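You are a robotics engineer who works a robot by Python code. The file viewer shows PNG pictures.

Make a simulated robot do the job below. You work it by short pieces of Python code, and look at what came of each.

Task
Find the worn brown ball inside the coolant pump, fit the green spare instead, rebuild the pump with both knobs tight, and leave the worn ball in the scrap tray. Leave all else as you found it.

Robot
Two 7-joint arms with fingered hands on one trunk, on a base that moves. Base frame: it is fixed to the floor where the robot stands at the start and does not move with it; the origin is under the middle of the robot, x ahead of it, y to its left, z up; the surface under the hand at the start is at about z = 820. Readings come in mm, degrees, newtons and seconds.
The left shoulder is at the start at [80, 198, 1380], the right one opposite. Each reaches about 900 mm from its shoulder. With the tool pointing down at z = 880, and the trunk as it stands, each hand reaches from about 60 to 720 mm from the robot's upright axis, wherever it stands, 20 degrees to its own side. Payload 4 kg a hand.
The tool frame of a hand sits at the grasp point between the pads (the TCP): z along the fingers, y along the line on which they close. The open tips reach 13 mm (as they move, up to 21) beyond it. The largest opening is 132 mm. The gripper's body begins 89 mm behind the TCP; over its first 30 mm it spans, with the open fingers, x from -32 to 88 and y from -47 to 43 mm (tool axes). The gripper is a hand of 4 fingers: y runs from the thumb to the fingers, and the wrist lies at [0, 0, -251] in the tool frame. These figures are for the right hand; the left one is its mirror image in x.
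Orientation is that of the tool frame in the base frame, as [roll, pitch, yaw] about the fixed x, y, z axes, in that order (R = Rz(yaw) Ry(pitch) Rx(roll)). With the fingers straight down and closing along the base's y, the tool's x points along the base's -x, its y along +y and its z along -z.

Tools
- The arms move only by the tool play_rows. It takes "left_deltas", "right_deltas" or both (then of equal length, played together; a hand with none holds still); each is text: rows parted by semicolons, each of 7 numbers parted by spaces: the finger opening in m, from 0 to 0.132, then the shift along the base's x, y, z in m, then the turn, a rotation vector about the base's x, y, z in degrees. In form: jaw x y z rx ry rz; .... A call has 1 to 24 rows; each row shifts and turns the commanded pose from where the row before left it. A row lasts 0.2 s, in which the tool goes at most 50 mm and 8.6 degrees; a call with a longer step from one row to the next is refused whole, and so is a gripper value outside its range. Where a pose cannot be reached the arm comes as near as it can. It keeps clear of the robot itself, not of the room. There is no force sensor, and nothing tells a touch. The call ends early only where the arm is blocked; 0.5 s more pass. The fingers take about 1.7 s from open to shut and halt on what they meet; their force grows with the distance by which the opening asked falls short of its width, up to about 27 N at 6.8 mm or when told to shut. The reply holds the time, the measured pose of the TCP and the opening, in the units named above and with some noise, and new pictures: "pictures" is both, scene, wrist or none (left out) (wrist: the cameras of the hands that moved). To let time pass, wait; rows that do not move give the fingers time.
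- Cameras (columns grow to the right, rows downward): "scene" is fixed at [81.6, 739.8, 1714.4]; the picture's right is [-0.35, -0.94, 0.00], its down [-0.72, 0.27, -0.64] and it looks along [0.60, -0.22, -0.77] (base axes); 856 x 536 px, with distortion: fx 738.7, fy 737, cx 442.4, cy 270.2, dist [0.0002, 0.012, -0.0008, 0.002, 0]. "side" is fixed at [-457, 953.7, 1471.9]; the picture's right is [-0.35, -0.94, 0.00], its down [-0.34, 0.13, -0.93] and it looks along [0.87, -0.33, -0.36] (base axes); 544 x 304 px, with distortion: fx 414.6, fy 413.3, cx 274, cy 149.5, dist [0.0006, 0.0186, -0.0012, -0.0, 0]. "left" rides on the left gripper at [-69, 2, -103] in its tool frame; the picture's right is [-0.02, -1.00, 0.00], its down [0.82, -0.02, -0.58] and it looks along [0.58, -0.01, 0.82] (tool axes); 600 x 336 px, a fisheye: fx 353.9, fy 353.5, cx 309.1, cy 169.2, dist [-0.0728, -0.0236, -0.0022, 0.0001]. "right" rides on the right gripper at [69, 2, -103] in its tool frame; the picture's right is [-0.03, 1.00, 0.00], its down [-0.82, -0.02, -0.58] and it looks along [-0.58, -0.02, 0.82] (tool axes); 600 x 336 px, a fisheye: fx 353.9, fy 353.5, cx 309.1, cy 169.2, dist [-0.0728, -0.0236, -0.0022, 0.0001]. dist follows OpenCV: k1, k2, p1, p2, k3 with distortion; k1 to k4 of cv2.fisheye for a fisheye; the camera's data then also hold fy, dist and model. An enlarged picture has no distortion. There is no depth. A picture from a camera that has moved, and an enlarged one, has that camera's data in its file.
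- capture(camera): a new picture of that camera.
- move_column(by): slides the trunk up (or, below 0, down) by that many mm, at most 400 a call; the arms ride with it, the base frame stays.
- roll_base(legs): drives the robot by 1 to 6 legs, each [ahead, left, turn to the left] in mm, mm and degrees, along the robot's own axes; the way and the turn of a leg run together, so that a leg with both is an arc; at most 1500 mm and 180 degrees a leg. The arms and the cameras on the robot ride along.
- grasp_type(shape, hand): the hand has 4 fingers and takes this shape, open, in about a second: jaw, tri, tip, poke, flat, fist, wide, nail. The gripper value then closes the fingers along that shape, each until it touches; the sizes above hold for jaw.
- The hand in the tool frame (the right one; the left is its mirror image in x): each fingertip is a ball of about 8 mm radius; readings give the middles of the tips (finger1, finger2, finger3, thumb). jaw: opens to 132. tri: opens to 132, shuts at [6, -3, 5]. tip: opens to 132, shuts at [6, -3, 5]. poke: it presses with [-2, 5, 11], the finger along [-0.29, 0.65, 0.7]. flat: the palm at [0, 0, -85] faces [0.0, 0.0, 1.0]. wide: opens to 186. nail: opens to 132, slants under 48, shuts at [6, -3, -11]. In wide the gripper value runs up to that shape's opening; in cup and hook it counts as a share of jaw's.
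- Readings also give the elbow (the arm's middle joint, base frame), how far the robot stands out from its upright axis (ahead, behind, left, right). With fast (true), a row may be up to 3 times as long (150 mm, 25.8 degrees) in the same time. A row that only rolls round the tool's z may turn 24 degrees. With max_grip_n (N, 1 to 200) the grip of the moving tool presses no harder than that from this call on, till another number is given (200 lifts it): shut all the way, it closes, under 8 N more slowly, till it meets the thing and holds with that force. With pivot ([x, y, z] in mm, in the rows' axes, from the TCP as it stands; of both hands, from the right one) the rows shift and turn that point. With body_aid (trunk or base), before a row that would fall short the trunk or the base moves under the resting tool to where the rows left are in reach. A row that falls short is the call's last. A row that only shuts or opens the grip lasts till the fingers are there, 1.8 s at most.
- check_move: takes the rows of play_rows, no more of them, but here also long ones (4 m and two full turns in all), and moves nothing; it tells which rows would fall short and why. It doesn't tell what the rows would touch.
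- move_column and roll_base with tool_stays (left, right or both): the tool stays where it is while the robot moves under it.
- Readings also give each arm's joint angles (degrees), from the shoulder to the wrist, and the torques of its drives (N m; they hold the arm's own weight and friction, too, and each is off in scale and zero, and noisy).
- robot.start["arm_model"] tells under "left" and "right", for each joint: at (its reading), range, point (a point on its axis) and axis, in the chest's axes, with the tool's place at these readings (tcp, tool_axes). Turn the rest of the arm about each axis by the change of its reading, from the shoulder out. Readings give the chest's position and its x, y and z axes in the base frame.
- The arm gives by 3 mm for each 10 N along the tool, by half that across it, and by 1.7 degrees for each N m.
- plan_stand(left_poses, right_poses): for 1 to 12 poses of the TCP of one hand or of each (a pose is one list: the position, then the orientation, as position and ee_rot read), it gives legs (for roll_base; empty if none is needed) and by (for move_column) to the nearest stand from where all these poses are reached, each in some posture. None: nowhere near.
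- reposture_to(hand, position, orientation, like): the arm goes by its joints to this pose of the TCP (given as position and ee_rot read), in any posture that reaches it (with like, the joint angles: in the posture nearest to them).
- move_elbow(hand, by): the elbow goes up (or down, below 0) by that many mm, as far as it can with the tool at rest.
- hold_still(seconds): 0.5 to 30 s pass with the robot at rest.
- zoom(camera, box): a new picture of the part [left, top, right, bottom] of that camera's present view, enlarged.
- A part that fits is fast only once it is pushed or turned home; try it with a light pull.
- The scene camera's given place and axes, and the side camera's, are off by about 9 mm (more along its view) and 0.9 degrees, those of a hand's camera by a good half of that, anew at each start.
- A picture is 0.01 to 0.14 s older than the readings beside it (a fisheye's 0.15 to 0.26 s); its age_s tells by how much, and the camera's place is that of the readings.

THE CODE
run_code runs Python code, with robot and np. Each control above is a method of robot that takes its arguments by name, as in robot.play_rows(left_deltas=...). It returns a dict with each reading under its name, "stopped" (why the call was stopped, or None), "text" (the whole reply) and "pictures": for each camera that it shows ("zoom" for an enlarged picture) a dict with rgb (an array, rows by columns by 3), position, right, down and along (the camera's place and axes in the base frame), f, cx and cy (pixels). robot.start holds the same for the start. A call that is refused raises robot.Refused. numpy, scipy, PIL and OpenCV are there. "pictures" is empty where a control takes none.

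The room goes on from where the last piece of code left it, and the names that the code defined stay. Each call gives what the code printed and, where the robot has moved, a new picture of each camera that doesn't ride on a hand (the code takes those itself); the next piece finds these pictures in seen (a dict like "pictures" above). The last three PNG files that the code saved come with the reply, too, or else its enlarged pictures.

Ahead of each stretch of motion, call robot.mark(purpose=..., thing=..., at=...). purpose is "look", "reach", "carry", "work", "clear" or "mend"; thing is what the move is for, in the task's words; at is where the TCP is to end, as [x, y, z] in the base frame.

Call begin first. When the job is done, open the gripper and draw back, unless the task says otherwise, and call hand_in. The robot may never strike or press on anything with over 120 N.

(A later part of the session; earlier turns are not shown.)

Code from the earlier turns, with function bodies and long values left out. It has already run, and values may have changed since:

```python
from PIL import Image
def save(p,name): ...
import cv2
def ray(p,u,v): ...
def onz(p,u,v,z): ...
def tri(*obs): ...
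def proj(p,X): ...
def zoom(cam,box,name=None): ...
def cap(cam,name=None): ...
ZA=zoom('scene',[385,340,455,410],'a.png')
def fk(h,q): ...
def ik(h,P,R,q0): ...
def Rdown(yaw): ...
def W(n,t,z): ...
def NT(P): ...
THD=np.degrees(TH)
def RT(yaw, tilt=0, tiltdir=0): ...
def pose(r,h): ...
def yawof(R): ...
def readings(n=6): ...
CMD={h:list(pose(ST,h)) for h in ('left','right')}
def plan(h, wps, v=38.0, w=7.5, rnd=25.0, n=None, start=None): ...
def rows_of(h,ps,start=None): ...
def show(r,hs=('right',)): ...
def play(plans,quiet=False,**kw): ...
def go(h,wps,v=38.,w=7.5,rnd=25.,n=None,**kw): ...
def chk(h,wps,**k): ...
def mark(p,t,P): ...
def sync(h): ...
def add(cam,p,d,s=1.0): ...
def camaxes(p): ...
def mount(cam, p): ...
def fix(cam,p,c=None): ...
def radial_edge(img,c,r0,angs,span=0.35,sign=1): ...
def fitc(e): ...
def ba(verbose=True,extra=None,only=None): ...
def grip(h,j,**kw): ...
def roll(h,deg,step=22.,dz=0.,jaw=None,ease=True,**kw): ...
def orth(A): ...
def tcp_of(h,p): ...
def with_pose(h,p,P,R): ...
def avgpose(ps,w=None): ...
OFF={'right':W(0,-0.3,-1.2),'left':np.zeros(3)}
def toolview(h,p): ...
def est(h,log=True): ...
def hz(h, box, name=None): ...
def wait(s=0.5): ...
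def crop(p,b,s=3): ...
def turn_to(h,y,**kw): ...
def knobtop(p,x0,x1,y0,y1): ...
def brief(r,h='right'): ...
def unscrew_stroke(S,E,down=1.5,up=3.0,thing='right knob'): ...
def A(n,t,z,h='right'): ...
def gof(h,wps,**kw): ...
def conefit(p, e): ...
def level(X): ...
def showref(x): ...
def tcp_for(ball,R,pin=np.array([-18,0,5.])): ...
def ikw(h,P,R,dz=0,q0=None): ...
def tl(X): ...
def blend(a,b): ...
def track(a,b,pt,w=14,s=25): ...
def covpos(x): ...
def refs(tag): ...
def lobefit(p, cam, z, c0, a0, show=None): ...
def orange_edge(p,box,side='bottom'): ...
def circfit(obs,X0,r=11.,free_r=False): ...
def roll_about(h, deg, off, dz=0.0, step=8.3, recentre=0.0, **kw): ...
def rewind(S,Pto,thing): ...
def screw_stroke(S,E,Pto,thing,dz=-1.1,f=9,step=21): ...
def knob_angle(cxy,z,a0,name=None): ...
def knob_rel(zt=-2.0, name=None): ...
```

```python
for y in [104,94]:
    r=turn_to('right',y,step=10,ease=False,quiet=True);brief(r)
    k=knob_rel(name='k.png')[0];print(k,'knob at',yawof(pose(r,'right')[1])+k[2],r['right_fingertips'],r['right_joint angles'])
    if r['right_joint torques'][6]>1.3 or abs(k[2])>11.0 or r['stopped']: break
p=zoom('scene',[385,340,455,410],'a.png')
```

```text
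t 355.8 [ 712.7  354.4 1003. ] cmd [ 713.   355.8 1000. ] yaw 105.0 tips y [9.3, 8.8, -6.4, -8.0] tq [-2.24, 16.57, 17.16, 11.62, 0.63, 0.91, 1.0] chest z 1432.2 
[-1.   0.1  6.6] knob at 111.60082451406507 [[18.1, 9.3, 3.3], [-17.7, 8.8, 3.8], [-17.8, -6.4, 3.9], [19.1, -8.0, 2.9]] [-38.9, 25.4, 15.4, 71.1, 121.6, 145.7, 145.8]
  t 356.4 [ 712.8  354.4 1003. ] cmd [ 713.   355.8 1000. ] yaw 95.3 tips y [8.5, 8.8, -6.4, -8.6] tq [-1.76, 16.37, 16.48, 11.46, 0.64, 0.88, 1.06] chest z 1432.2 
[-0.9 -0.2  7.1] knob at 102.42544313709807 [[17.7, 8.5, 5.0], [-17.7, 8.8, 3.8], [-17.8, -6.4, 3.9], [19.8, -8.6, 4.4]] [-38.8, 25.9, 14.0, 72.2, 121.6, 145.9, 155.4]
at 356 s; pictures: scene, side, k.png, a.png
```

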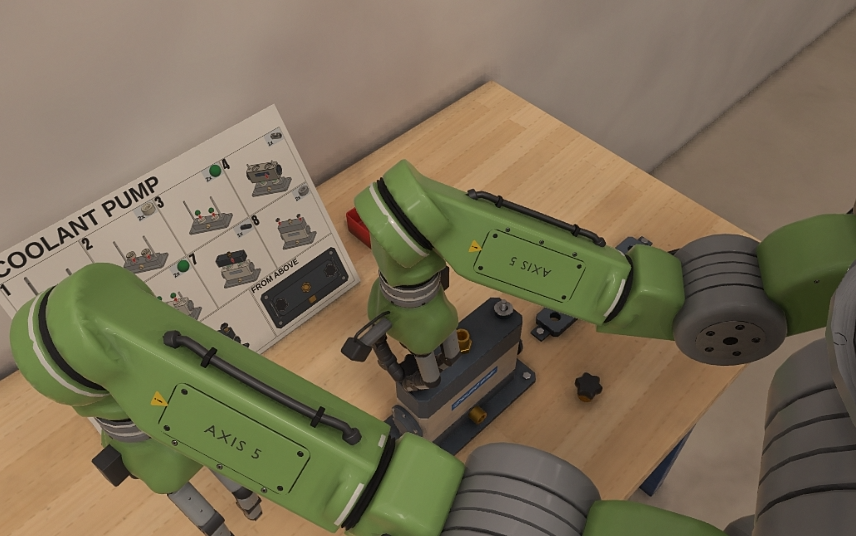

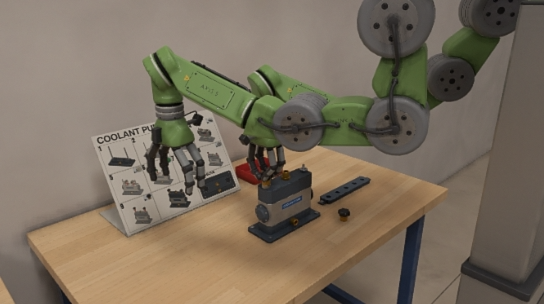

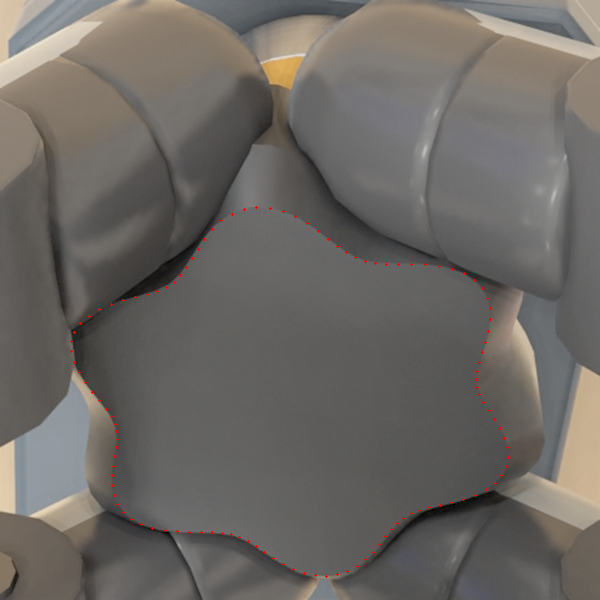

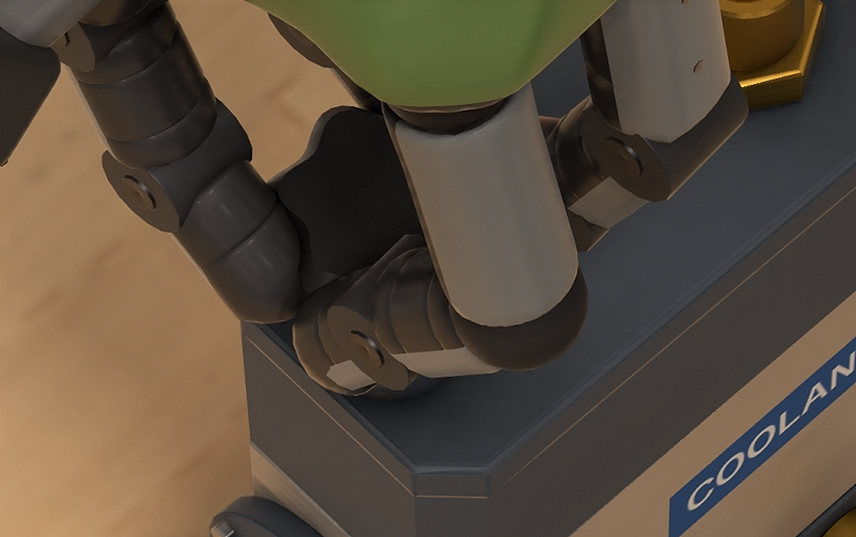

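```python
mark('reach','left knob',CMD['right'][0]+OFF['right'])
brief(grip('right',0.040,quiet=True))
p=zoom('scene',[385,340,455,410],'a.png')
print('orig',lobefit(ZA,'scene',1008.2,(713.4,356.2),-0.6,'f0.png'))
print('now ',lobefit(p,'scene',1008.2,(713.4,356.2),42,'f1.png'))
print(knob_rel()[0])
```

```text
t 358.0 [ 713.2  356.4 1007.1] cmd [ 713.   355.8 1000. ] yaw 94.1 tips y [29.1, 27.9, -28.7, -27.8] tq [-1.22, 12.42, 13.74, 9.13, 0.06, 0.15, 0.15] chest z 1432.2 
orig [714.  356.1   0.7   1. ]
now  [714.1 355.8  45.1   1. ]
[-0.4  0.3  9.1]
at 358 s; pictures: scene, side, a.png, f0.png, f1.png
```

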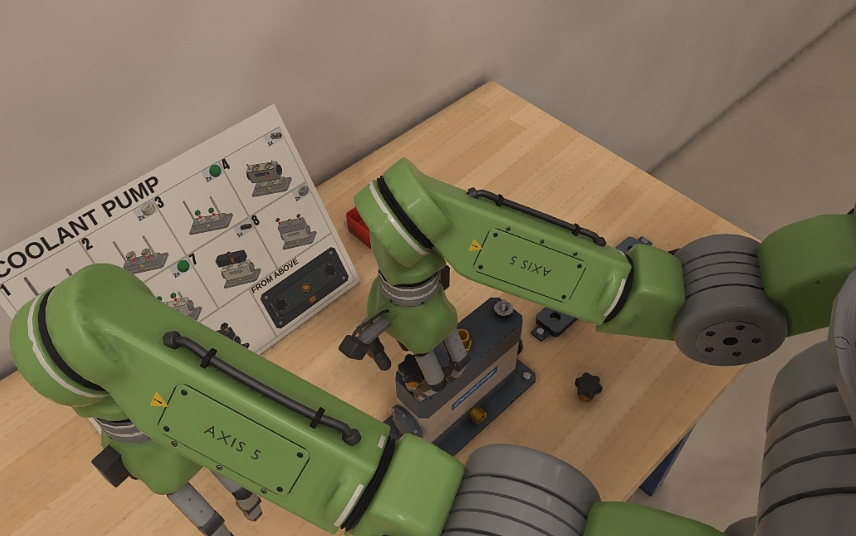

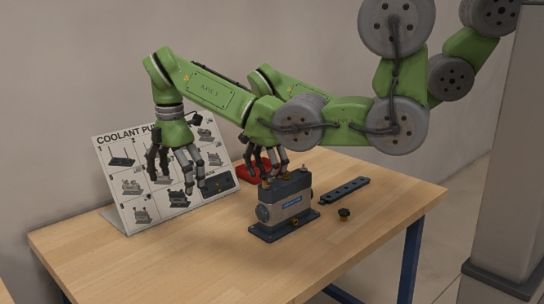

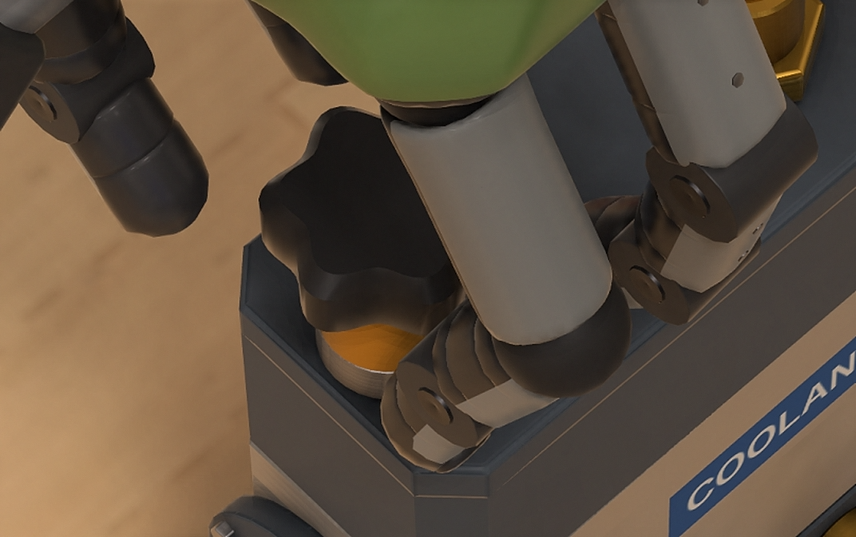

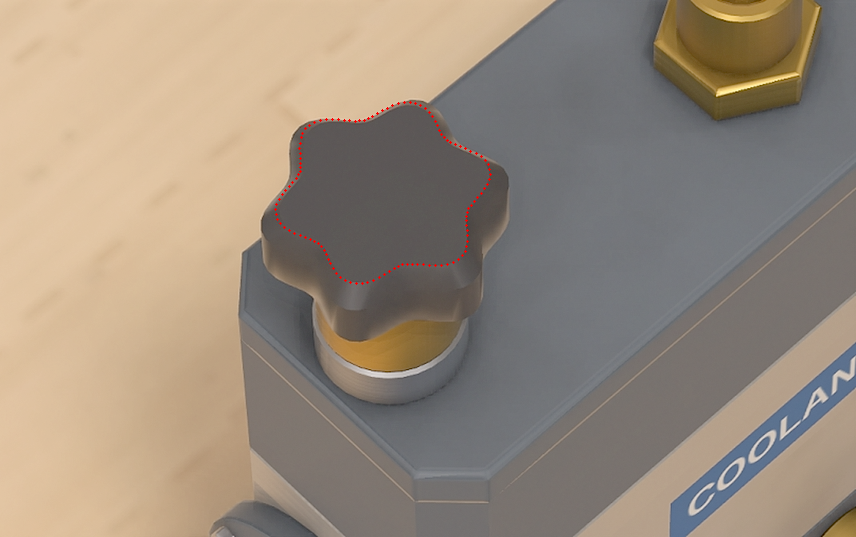

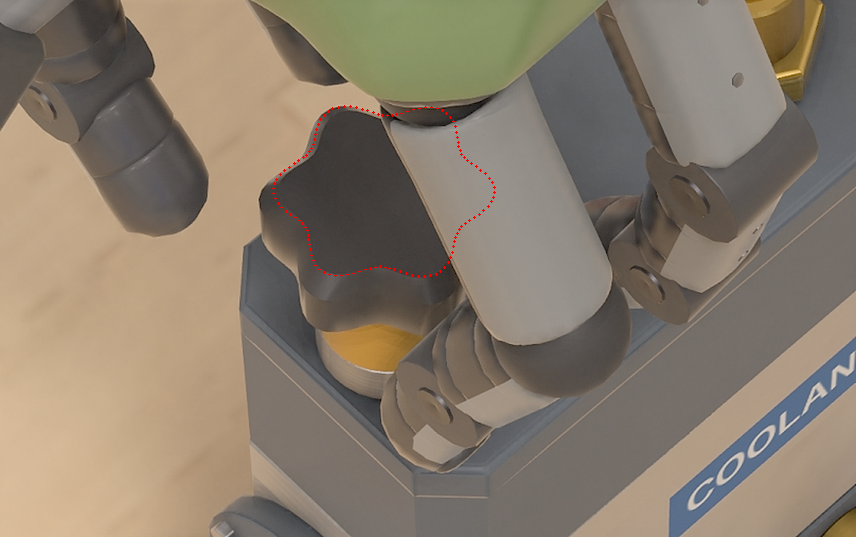

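```python
r=turn_to('right',163,step=23,quiet=True);brief(r)
print(knob_rel()[0])
brief(grip('right',0.0,max_grip_n=12,quiet=True))
mark('work','left knob',CMD['right'][0]+OFF['right'])
for y in [143,128,113]:
    r=turn_to('right',y,step=10,ease=False,quiet=True);brief(r)
    k=knob_rel(name='k.png')[0];print(k,'knob at',yawof(pose(r,'right')[1])+k[2],r['right_fingertips'])
    if r['right_joint torques'][6]>1.5 or abs(k[2])>12.0 or r['stopped']: break
p=zoom('scene',[385,340,455,410],'a.png')
```

```text
t 359.3 [ 711.6  357.4 1007.2] cmd [ 713.   355.8 1000. ] yaw 163.2 tips y [27.8, 27.9, -27.6, -27.8] tq [-0.86, 13.07, 13.53, 8.61, 0.01, 0.06, 0.26] chest z 1432.2 
[-1.1 -0.1  2.9]
  t 360.8 [ 711.6  357.6 1007.4] cmd [ 713.   355.8 1000. ] yaw 163.0 tips y [14.1, 19.6, -21.2, -15.9] tq [-0.43, 12.05, 14.37, 8.8, 0.02, 0.01, 0.28] chest z 1431.9 
  t 361.7 [ 711.8  356.8 1006.4] cmd [ 713.   355.8 1000. ] yaw 143.7 tips y [7.8, 17.5, -18.0, -11.1] tq [1.64, 13.49, 15.39, 9.44, -0.79, -0.25, 0.84] chest z 1431.9 
[-2.5 -0.6 17.5] knob at 161.18357143097253 [[17.2, 7.8, 5.6], [-18.1, 17.5, 4.5], [-17.6, -18.0, 4.7], [19.3, -11.1, 2.7]]
at 362 s; pictures: scene, side, k.png, a.png
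```

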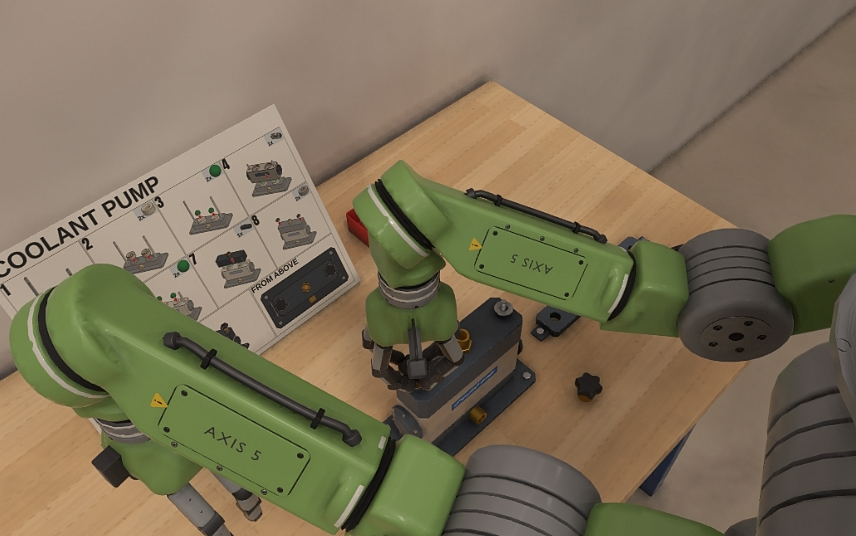

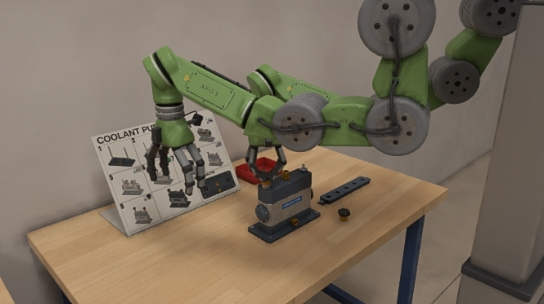

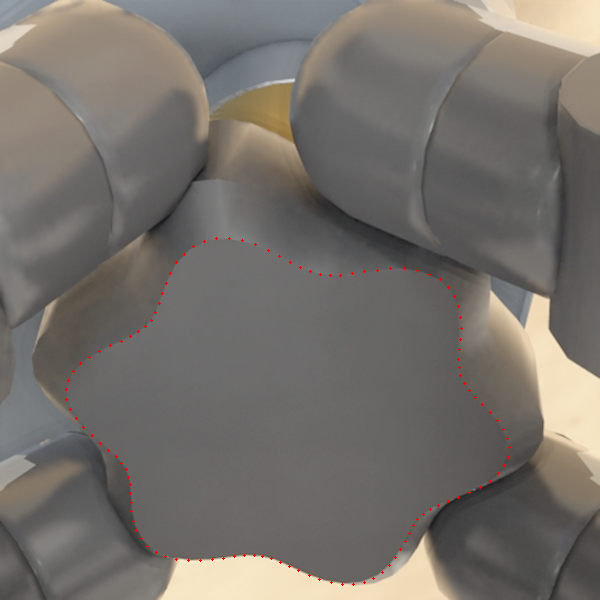

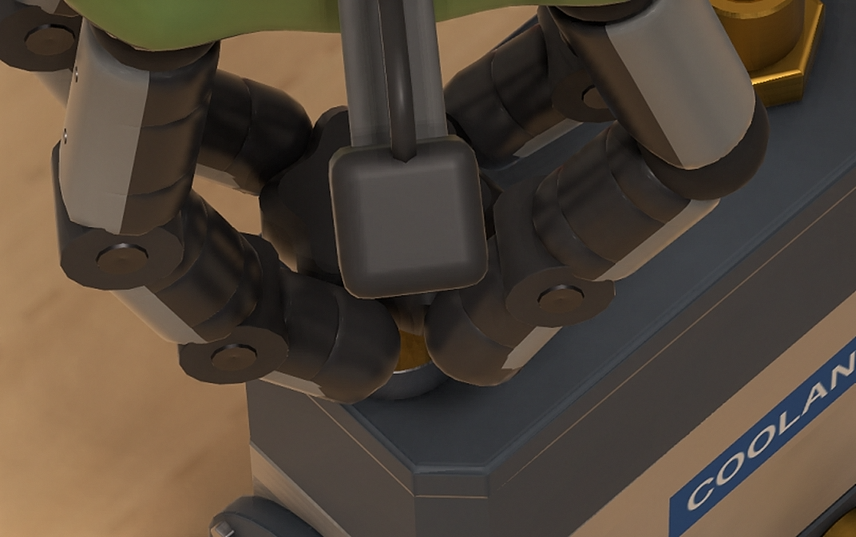

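```python
out=[]
def scan(name,o,d=0):
    if isinstance(o,dict):
        if 'right_joint torques' in o and 'time' in o: out.append((o['time'],name,o['right_joint torques'][6],o['left_joint torques'][6]))
        elif d<2:
            for k_,v in list(o.items()): scan(name+'.'+str(k_),v,d+1)
    elif isinstance(o,(list,tuple)) and d<2:
        for i,v in enumerate(o[:200]): scan(name+'[%d]'%i,v,d+1)
for n_,o in list(globals().items()):
    if not n_.startswith('__') and n_!='out': scan(n_,o)
for o in sorted(out): print(o)
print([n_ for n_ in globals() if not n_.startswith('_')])
```

```text
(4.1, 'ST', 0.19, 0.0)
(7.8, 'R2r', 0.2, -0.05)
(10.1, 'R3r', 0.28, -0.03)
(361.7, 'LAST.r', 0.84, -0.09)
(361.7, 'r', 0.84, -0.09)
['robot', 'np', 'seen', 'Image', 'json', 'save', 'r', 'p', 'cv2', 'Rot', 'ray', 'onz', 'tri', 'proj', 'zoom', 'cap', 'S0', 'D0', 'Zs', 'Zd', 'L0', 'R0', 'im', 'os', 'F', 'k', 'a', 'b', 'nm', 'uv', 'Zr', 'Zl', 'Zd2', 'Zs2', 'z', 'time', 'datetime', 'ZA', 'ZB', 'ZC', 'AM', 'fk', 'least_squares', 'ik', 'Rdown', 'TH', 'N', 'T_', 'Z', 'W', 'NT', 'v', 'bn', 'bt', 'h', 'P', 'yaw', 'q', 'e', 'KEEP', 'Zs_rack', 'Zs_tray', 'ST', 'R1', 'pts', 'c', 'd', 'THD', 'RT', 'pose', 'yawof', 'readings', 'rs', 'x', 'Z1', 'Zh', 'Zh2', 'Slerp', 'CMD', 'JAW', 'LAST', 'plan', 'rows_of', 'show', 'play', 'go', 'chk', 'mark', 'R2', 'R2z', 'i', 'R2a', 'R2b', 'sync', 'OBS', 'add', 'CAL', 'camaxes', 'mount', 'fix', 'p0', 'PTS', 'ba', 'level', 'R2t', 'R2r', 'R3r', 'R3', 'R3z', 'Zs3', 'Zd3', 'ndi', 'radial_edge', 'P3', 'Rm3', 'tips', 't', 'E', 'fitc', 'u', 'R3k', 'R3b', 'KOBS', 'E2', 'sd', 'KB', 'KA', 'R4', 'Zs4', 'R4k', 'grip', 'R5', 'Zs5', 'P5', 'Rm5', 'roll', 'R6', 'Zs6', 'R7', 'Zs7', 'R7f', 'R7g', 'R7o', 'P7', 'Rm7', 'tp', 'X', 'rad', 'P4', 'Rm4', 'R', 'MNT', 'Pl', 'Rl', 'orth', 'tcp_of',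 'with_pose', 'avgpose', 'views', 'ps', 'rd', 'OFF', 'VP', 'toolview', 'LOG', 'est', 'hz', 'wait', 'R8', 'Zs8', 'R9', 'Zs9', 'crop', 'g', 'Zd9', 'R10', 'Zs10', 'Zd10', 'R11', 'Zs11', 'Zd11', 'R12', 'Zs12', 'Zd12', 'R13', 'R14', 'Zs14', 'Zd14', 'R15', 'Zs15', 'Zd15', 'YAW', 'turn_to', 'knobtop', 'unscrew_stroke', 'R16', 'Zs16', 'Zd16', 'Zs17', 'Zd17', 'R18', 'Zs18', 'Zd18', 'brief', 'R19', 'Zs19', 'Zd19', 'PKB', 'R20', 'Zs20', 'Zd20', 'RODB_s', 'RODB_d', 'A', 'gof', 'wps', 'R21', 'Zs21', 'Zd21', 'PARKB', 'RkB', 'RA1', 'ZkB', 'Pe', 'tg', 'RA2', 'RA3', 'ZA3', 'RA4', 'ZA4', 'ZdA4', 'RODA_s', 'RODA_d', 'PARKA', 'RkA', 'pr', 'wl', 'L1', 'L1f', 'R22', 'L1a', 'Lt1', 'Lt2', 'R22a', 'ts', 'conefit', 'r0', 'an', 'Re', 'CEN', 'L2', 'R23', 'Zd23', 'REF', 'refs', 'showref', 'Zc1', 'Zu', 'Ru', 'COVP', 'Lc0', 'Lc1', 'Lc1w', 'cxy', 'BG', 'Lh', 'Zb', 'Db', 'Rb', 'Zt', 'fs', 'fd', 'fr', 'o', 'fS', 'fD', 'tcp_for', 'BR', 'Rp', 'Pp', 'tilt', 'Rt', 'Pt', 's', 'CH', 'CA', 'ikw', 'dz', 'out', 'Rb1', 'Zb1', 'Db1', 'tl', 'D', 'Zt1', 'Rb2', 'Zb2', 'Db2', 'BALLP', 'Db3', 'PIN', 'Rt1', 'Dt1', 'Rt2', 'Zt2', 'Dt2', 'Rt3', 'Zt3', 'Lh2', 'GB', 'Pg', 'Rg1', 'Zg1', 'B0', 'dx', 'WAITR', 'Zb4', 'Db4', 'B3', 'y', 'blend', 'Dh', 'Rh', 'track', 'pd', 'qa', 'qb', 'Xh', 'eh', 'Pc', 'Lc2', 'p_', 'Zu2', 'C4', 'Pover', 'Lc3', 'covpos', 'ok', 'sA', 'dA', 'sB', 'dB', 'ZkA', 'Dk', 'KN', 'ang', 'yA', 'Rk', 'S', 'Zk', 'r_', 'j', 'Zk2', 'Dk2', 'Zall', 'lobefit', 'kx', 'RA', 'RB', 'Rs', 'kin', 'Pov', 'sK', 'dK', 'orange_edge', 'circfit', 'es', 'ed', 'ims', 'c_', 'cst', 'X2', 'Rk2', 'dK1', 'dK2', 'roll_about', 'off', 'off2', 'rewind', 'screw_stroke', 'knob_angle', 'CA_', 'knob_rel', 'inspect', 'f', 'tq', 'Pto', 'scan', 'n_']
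at 362 s; pictures: none, as the robot has not moved
```

```python
def mont(names,fn,w=400):
    ims=[]
    for nm_ in names:
        a=globals()[nm_]['rgb'];a=np.clip((a/255.)**.7*255,0,255).astype(np.uint8)
        a=cv2.resize(a,(w,int(w*0.85)));cv2.putText(a,nm_,(5,20),0,.7,(255,0,0),2);ims.append(a)
    while len(ims)%4: ims.append(0*ims[0])
    Image.fromarray(np.vstack([np.hstack(ims[i:i+4]) for i in range(0,len(ims),4)])).save(fn)
mont(['R6','R7','R8','R9','R10','R11','R12','R13','RA1','RA2','RA3','RA4'],'m.png')
```

```text
at 362 s; pictures: m.png
```

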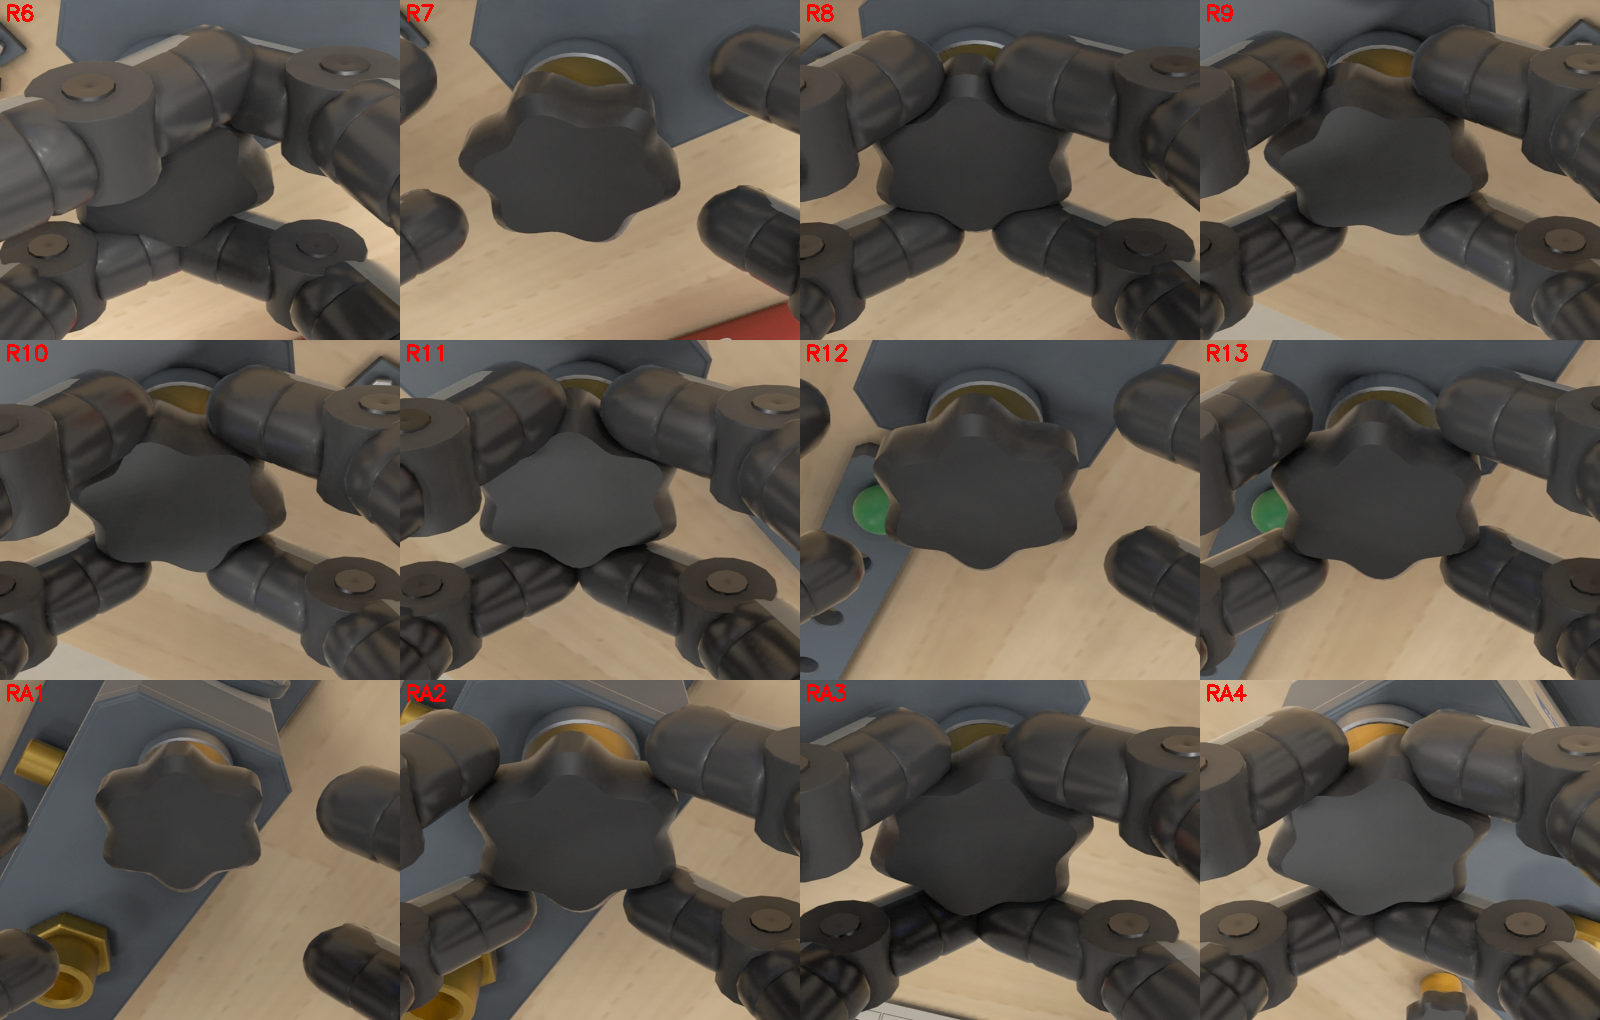

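```python
r=turn_to('right',136,step=7,dz=-2.5,ease=False,quiet=True,max_grip_n=18);brief(r)
k=knob_rel(name='k.png')[0];print(k,'knob at',yawof(pose(r,'right')[1])+k[2],r['right_fingertips'])
hz('right',[200,60,420,280],'h.png');
```

```text
t 362.5 [ 710.7  358.1 1004.7] cmd [713.  355.8 997.5] yaw 137.1 tips y [4.7, 17.5, -18.0, -8.2] tq [2.26, 12.4, 12.89, 8.61, -1.17, -0.43, 0.89] chest z 1432.7 
[-4.1 -0.4 24.8] knob at 161.90579560947924 [[18.3, 4.7, 3.7], [-18.1, 17.5, 4.5], [-17.6, -18.0, 4.7], [18.5, -8.2, 1.9]]
at 362 s; pictures: scene, side, k.png, h.png
```

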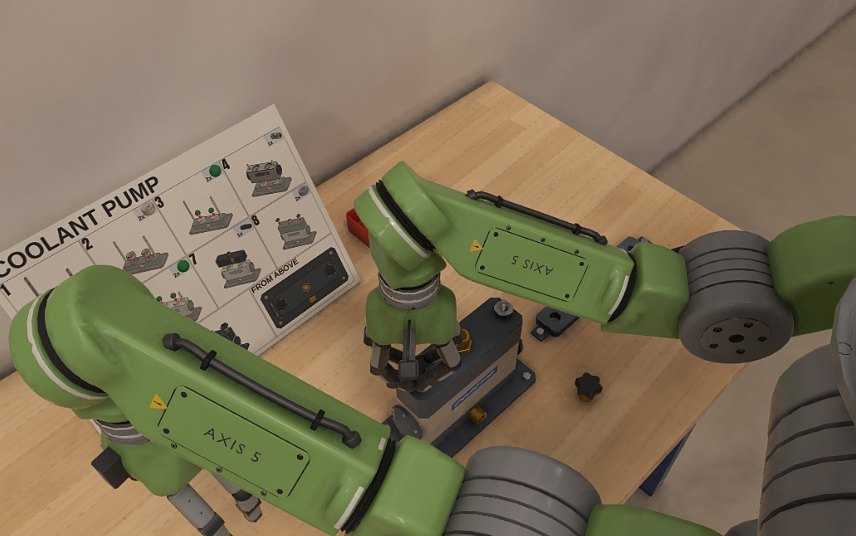

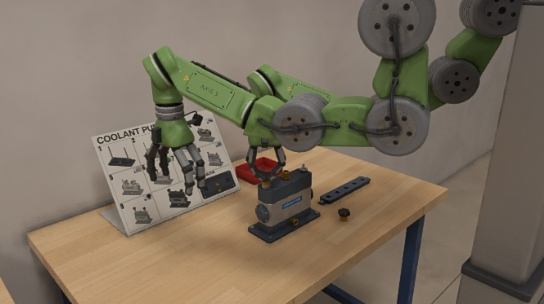

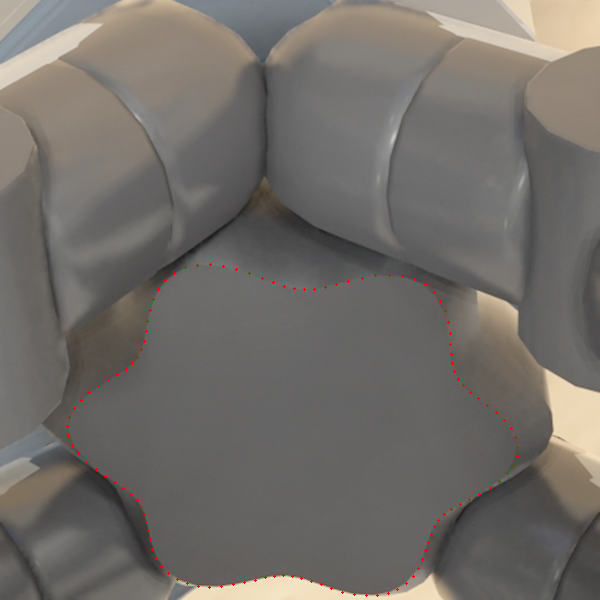

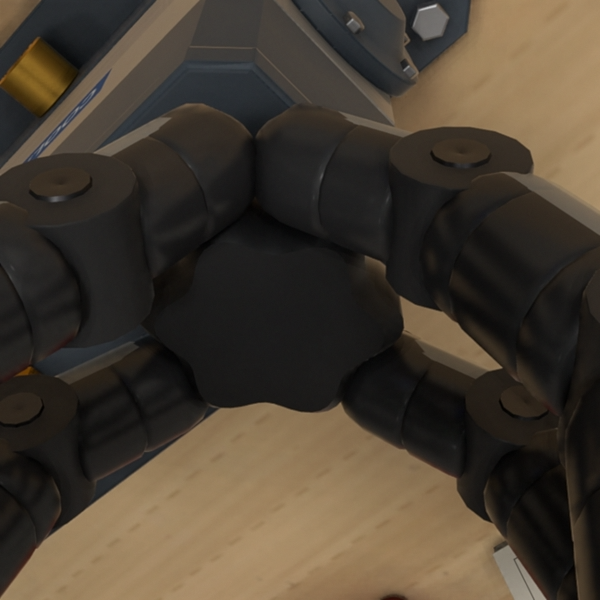

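```python
def camyaw(p):
    v=np.array(p['right']);return np.degrees(np.arctan2(v[1],v[0]))-THD
pn=zoom('right',[240,95,360,215]);y0=camyaw(pn);ynow=137.1
for nm_ in ['R5','R6','R7','R8','R9','R10','R11','R12','R13','R14','RA1','RA2','RA3','RA4']:
    o=globals()[nm_];print(nm_,'hand yaw %.1f'%((camyaw(o)-y0+ynow)%360),NT(np.array(o['position'])))
mont(['Zs6','Zs7','Zs8','Zs9','Zs10','Zs11','Zs12','ZB'],'m.png')
```

```text
R5 hand yaw 90.1 [ 715.3  275.  1106.2]
R6 hand yaw 150.1 [ 657.   241.3 1106.7]
R7 hand yaw 150.2 [ 653.7  242.3 1109.7]
R8 hand yaw 137.2 [ 663.5  252.2 1110.5]
R9 hand yaw 39.1 [ 768.   246.3 1109.4]
R10 hand yaw 39.2 [ 769.3  246.3 1109.7]
R11 hand yaw 55.3 [ 754.7  257.9 1110.1]
R12 hand yaw 115.2 [ 686.4  267.7 1113.9]
R13 hand yaw 115.3 [ 687.   268.  1108.8]
R14 hand yaw 215.2 [ 656.4  166.  1108.9]
RA1 hand yaw 119.5 [ 680.9  417.8 1143.8]
RA2 hand yaw 119.7 [ 682.   415.6 1109.9]
RA3 hand yaw 209.5 [ 655.4  322.7 1107.7]
RA4 hand yaw 60.3 [ 748.5  413.3 1108.1]
at 362 s; pictures: m.png
```

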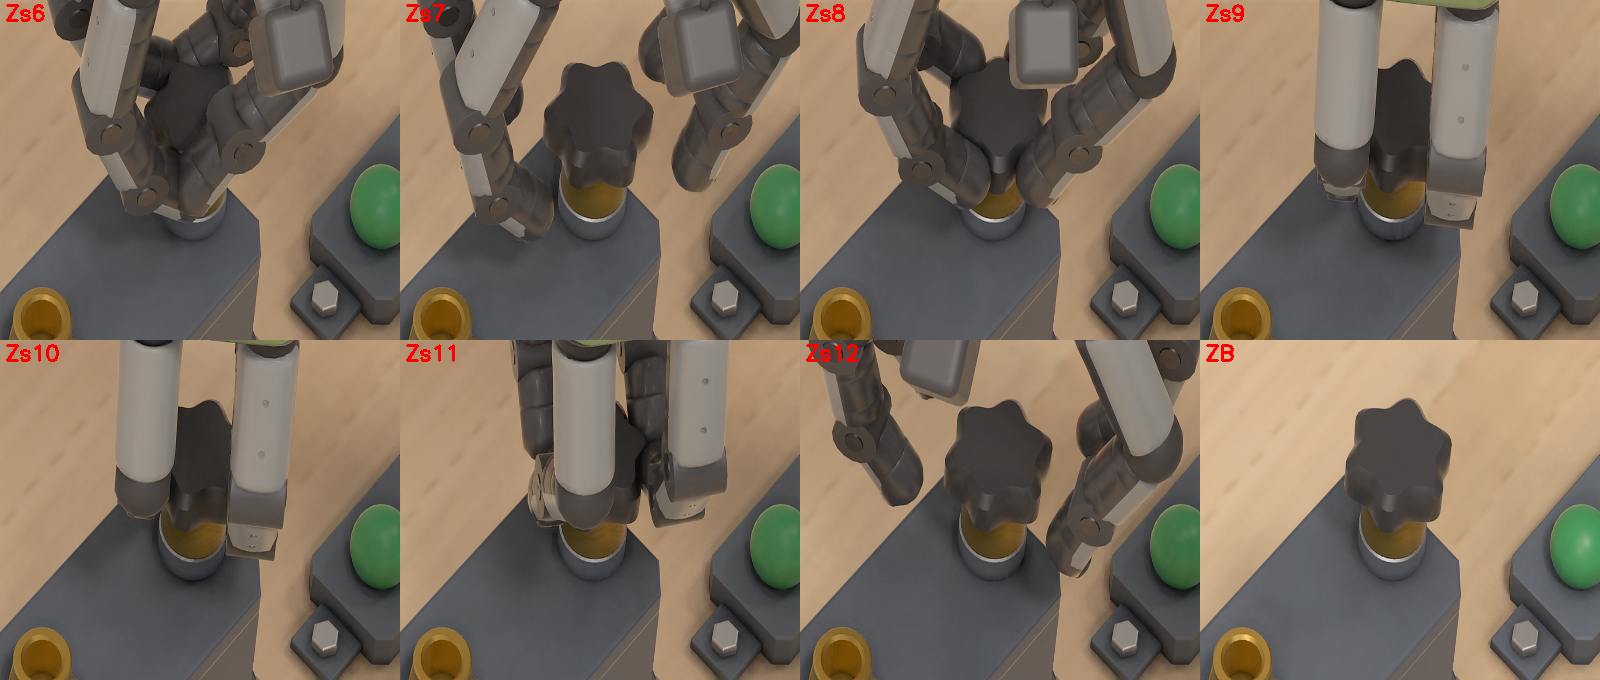

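```python
Pto=W(714.2,355.0,996.8)
rewind(161,Pto,'left knob')
print(knob_rel()[0])
r=grip('right',0.0,max_grip_n=13,quiet=True);brief(r)
print(knob_rel(zt=-4.0,name='k.png')[0],r['right_fingertips'])
```

```text
t 364.9 [ 713.9  355.4 1004.4] cmd [714.2 355.  996.8] yaw 161.3 tips y [28.1, 27.8, -28.3, -28.1] tq [-0.98, 12.49, 14.35, 9.22, 0.03, -0.04, 0.28] chest z 1432.3 
[-1.6 -0.5  4.8]
  t 366.2 [ 713.7  355.4 1004.5] cmd [714.2 355.  996.8] yaw 161.1 tips y [17.0, 17.3, -18.2, -15.3] tq [-0.64, 12.97, 14.38, 9.38, 0.03, -0.05, 0.2] chest z 1432.3 
[-0.   0.1  2.2] [[17.9, 17.0, 5.1], [-18.0, 17.3, 4.8], [-17.9, -18.2, 5.3], [17.9, -15.3, 5.1]]
at 366 s; pictures: scene, side, k.png
```

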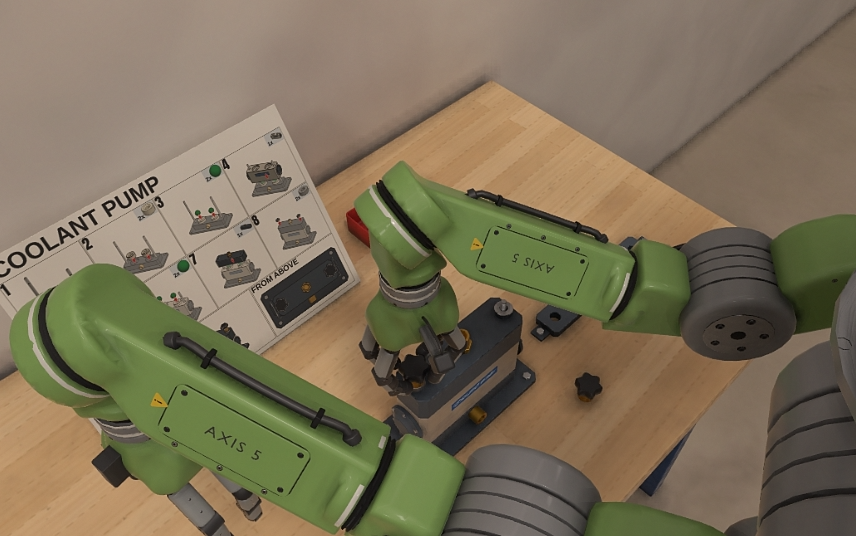

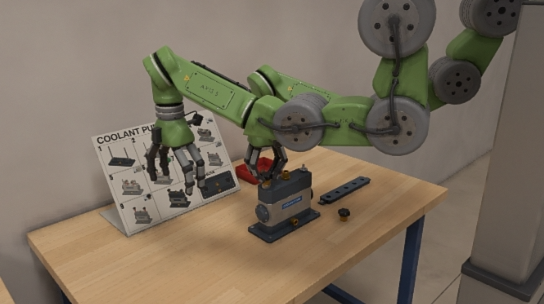

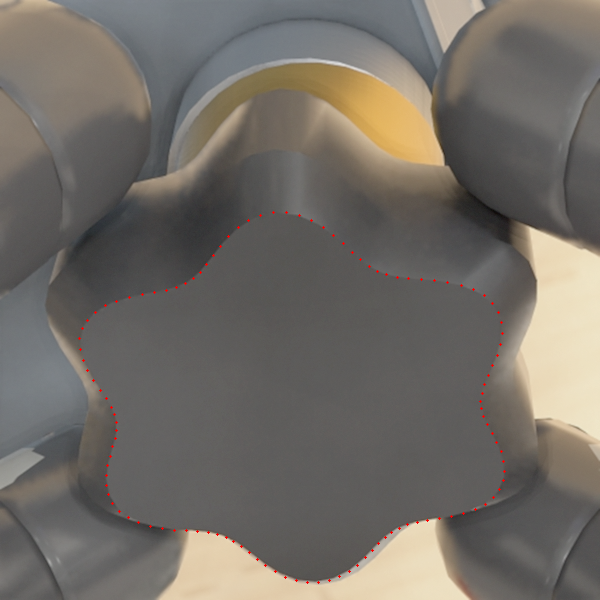

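```python
mark('work','left knob',W(713.5,356,1004))
r=play({'right':[(CMD['right'][0],CMD['right'][1],0.0)]*3},max_grip_n=20,quiet=True);brief(r)
k=knob_rel(zt=-4.0,name='k.png')[0];print(k,r['right_fingertips'])
hz('right',[200,60,420,280],'h.png');
```

```text
t 367.8 [ 714.1  355.9 1002.4] cmd [714.2 355.  996.8] yaw 161.1 tips y [14.0, 13.6, -12.9, -11.1] tq [0.83, 15.95, 17.55, 11.15, -0.36, -0.48, 0.26] chest z 1432.3 
[-1.   0.   2.1] [[18.1, 14.0, 3.9], [-17.2, 13.6, 3.9], [-18.8, -12.9, 3.7], [20.5, -11.1, 4.3]]
at 368 s; pictures: scene, side, k.png, h.png
```

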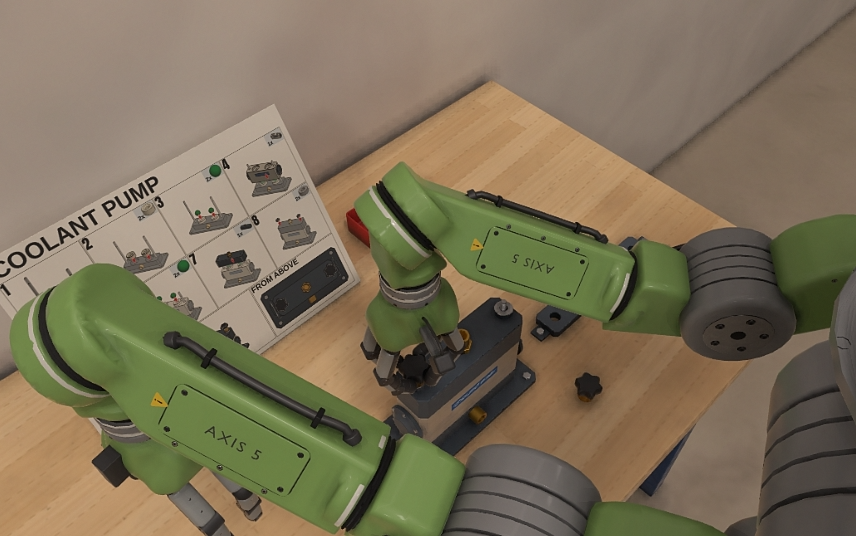

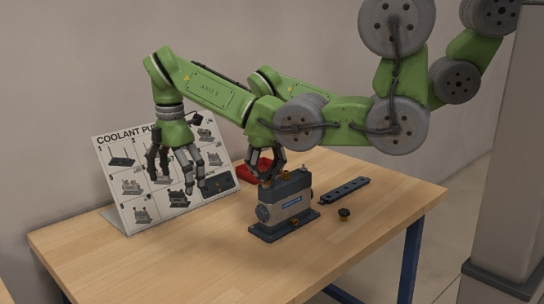

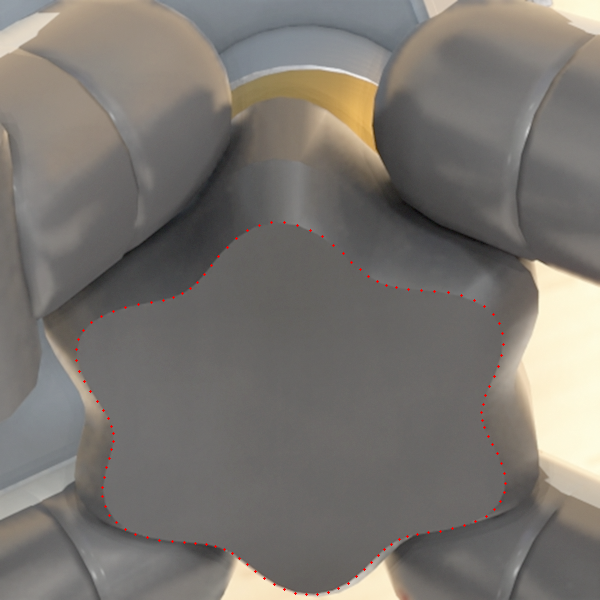

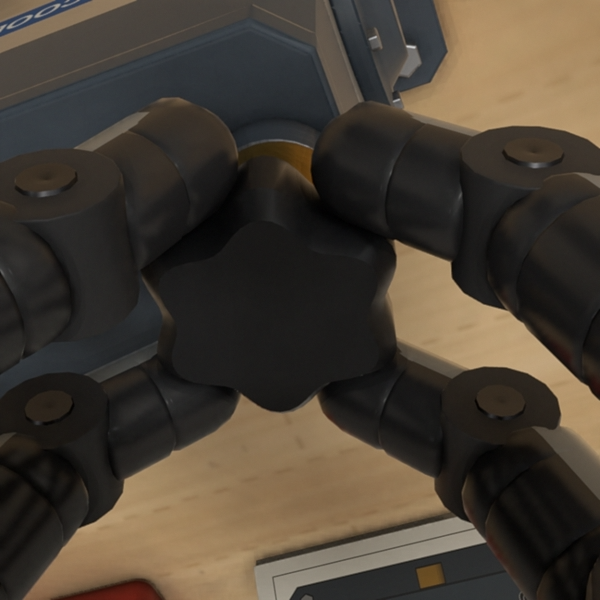

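```python
for y in [143,128,113]:
    r=turn_to('right',y,step=8,ease=False,quiet=True);brief(r)
    k=knob_rel(zt=-5.0,name='k.png')[0];print(k,'knob at',yawof(pose(r,'right')[1])+k[2],r['right_fingertips'])
    if r['right_joint torques'][6]>1.6 or abs(k[2])>14.0 or r['stopped']: break
p=zoom('scene',[385,340,455,410],'a.png')
```

```text
t 369.0 [ 716.6  357.7 1001. ] cmd [714.2 355.  996.8] yaw 143.3 tips y [5.5, 6.0, -4.8, -3.3] tq [-0.71, 16.75, 18.46, 12.72, -0.06, 0.03, 0.27] chest z 1433.5 
[-0.7  2.5  2.1] knob at 145.3864920680092 [[18.8, 5.5, 2.2], [-17.5, 6.0, -0.5], [-17.5, -4.8, 2.3], [22.7, -3.3, 0.8]]
  t 370.2 [ 716.8  357.9 1002.3] cmd [714.2 355.  996.8] yaw 128.3 tips y [8.3, 3.1, -5.6, 6.1] tq [-0.83, 14.67, 15.95, 10.78, 0.21, 0.76, 0.49] chest z 1433.5 
[ 0.3 -3.4 16.6] knob at 144.89731742771318 [[17.9, 8.3, 4.2], [-18.1, 3.1, 0.7], [-17.9, -5.6, 4.5], [21.0, 6.1, -2.0]]
at 370 s; pictures: scene, side, k.png, a.png
```

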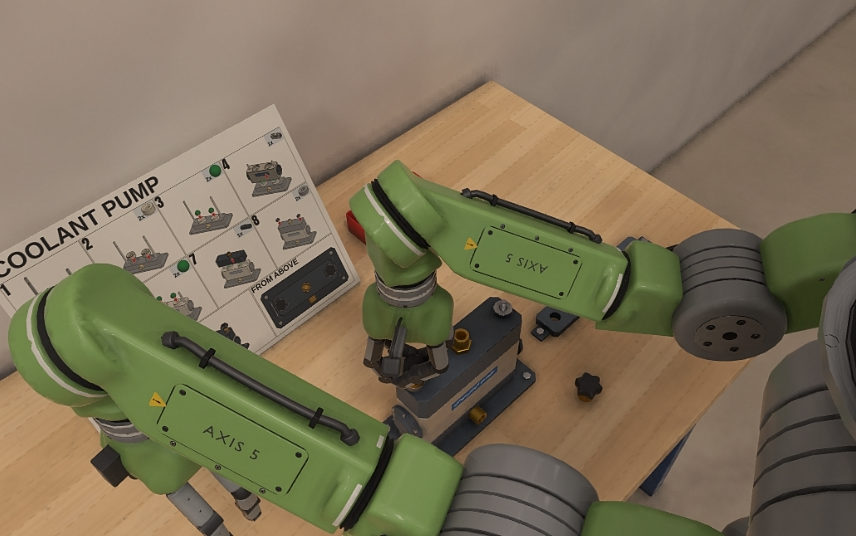

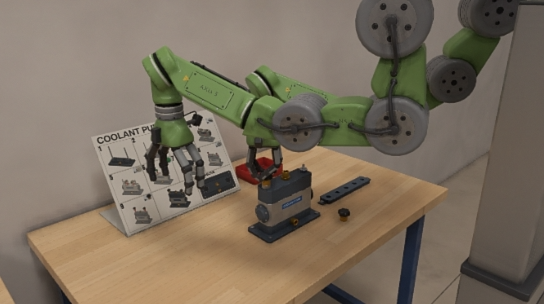

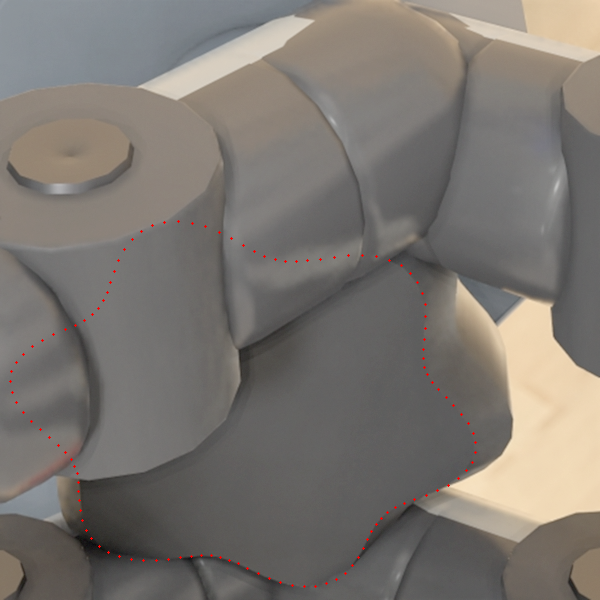

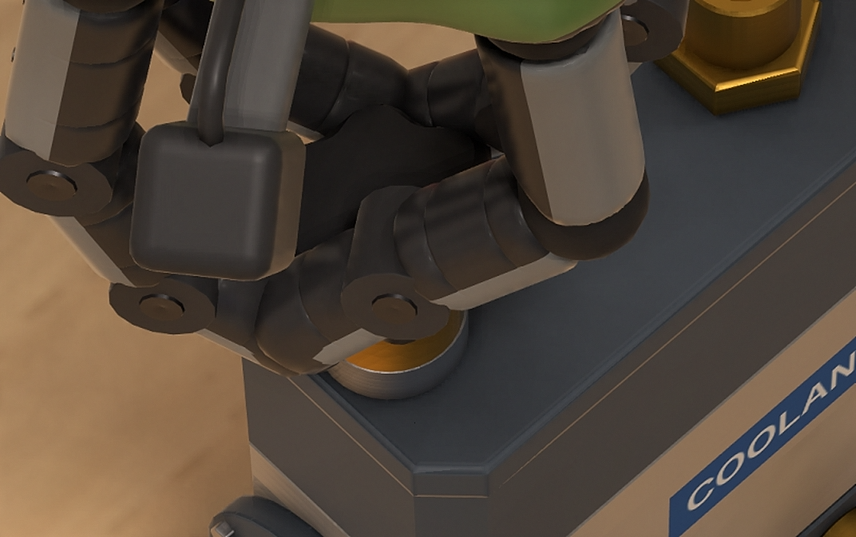

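```python
ZkB2=zoom('scene',[555,355,620,415],'kb.png')
print(lobefit(ZkB2,'scene',854.5,(601.7,141.5),22.7,'kbf.png'))
wps=[(W(714,355,1030),RT(135),0.045),(A(625,185,1020),RT(225),0.045),(A(601.7,141.5,905),RT(262.7),0.042)]
print(chk('right',wps))
```

```text
[601.6 140.6  22.5   1. ]
every row is in reach
right fingertips at the last pose, as now bent (base frame): [[493.0, 349.0, 903.0], [488.0, 385.0, 905.0], [497.0, 387.0, 902.0], [496.0, 347.0, 909.0]]
None
at 370 s; pictures: scene, side, kb.png, kbf.png
```

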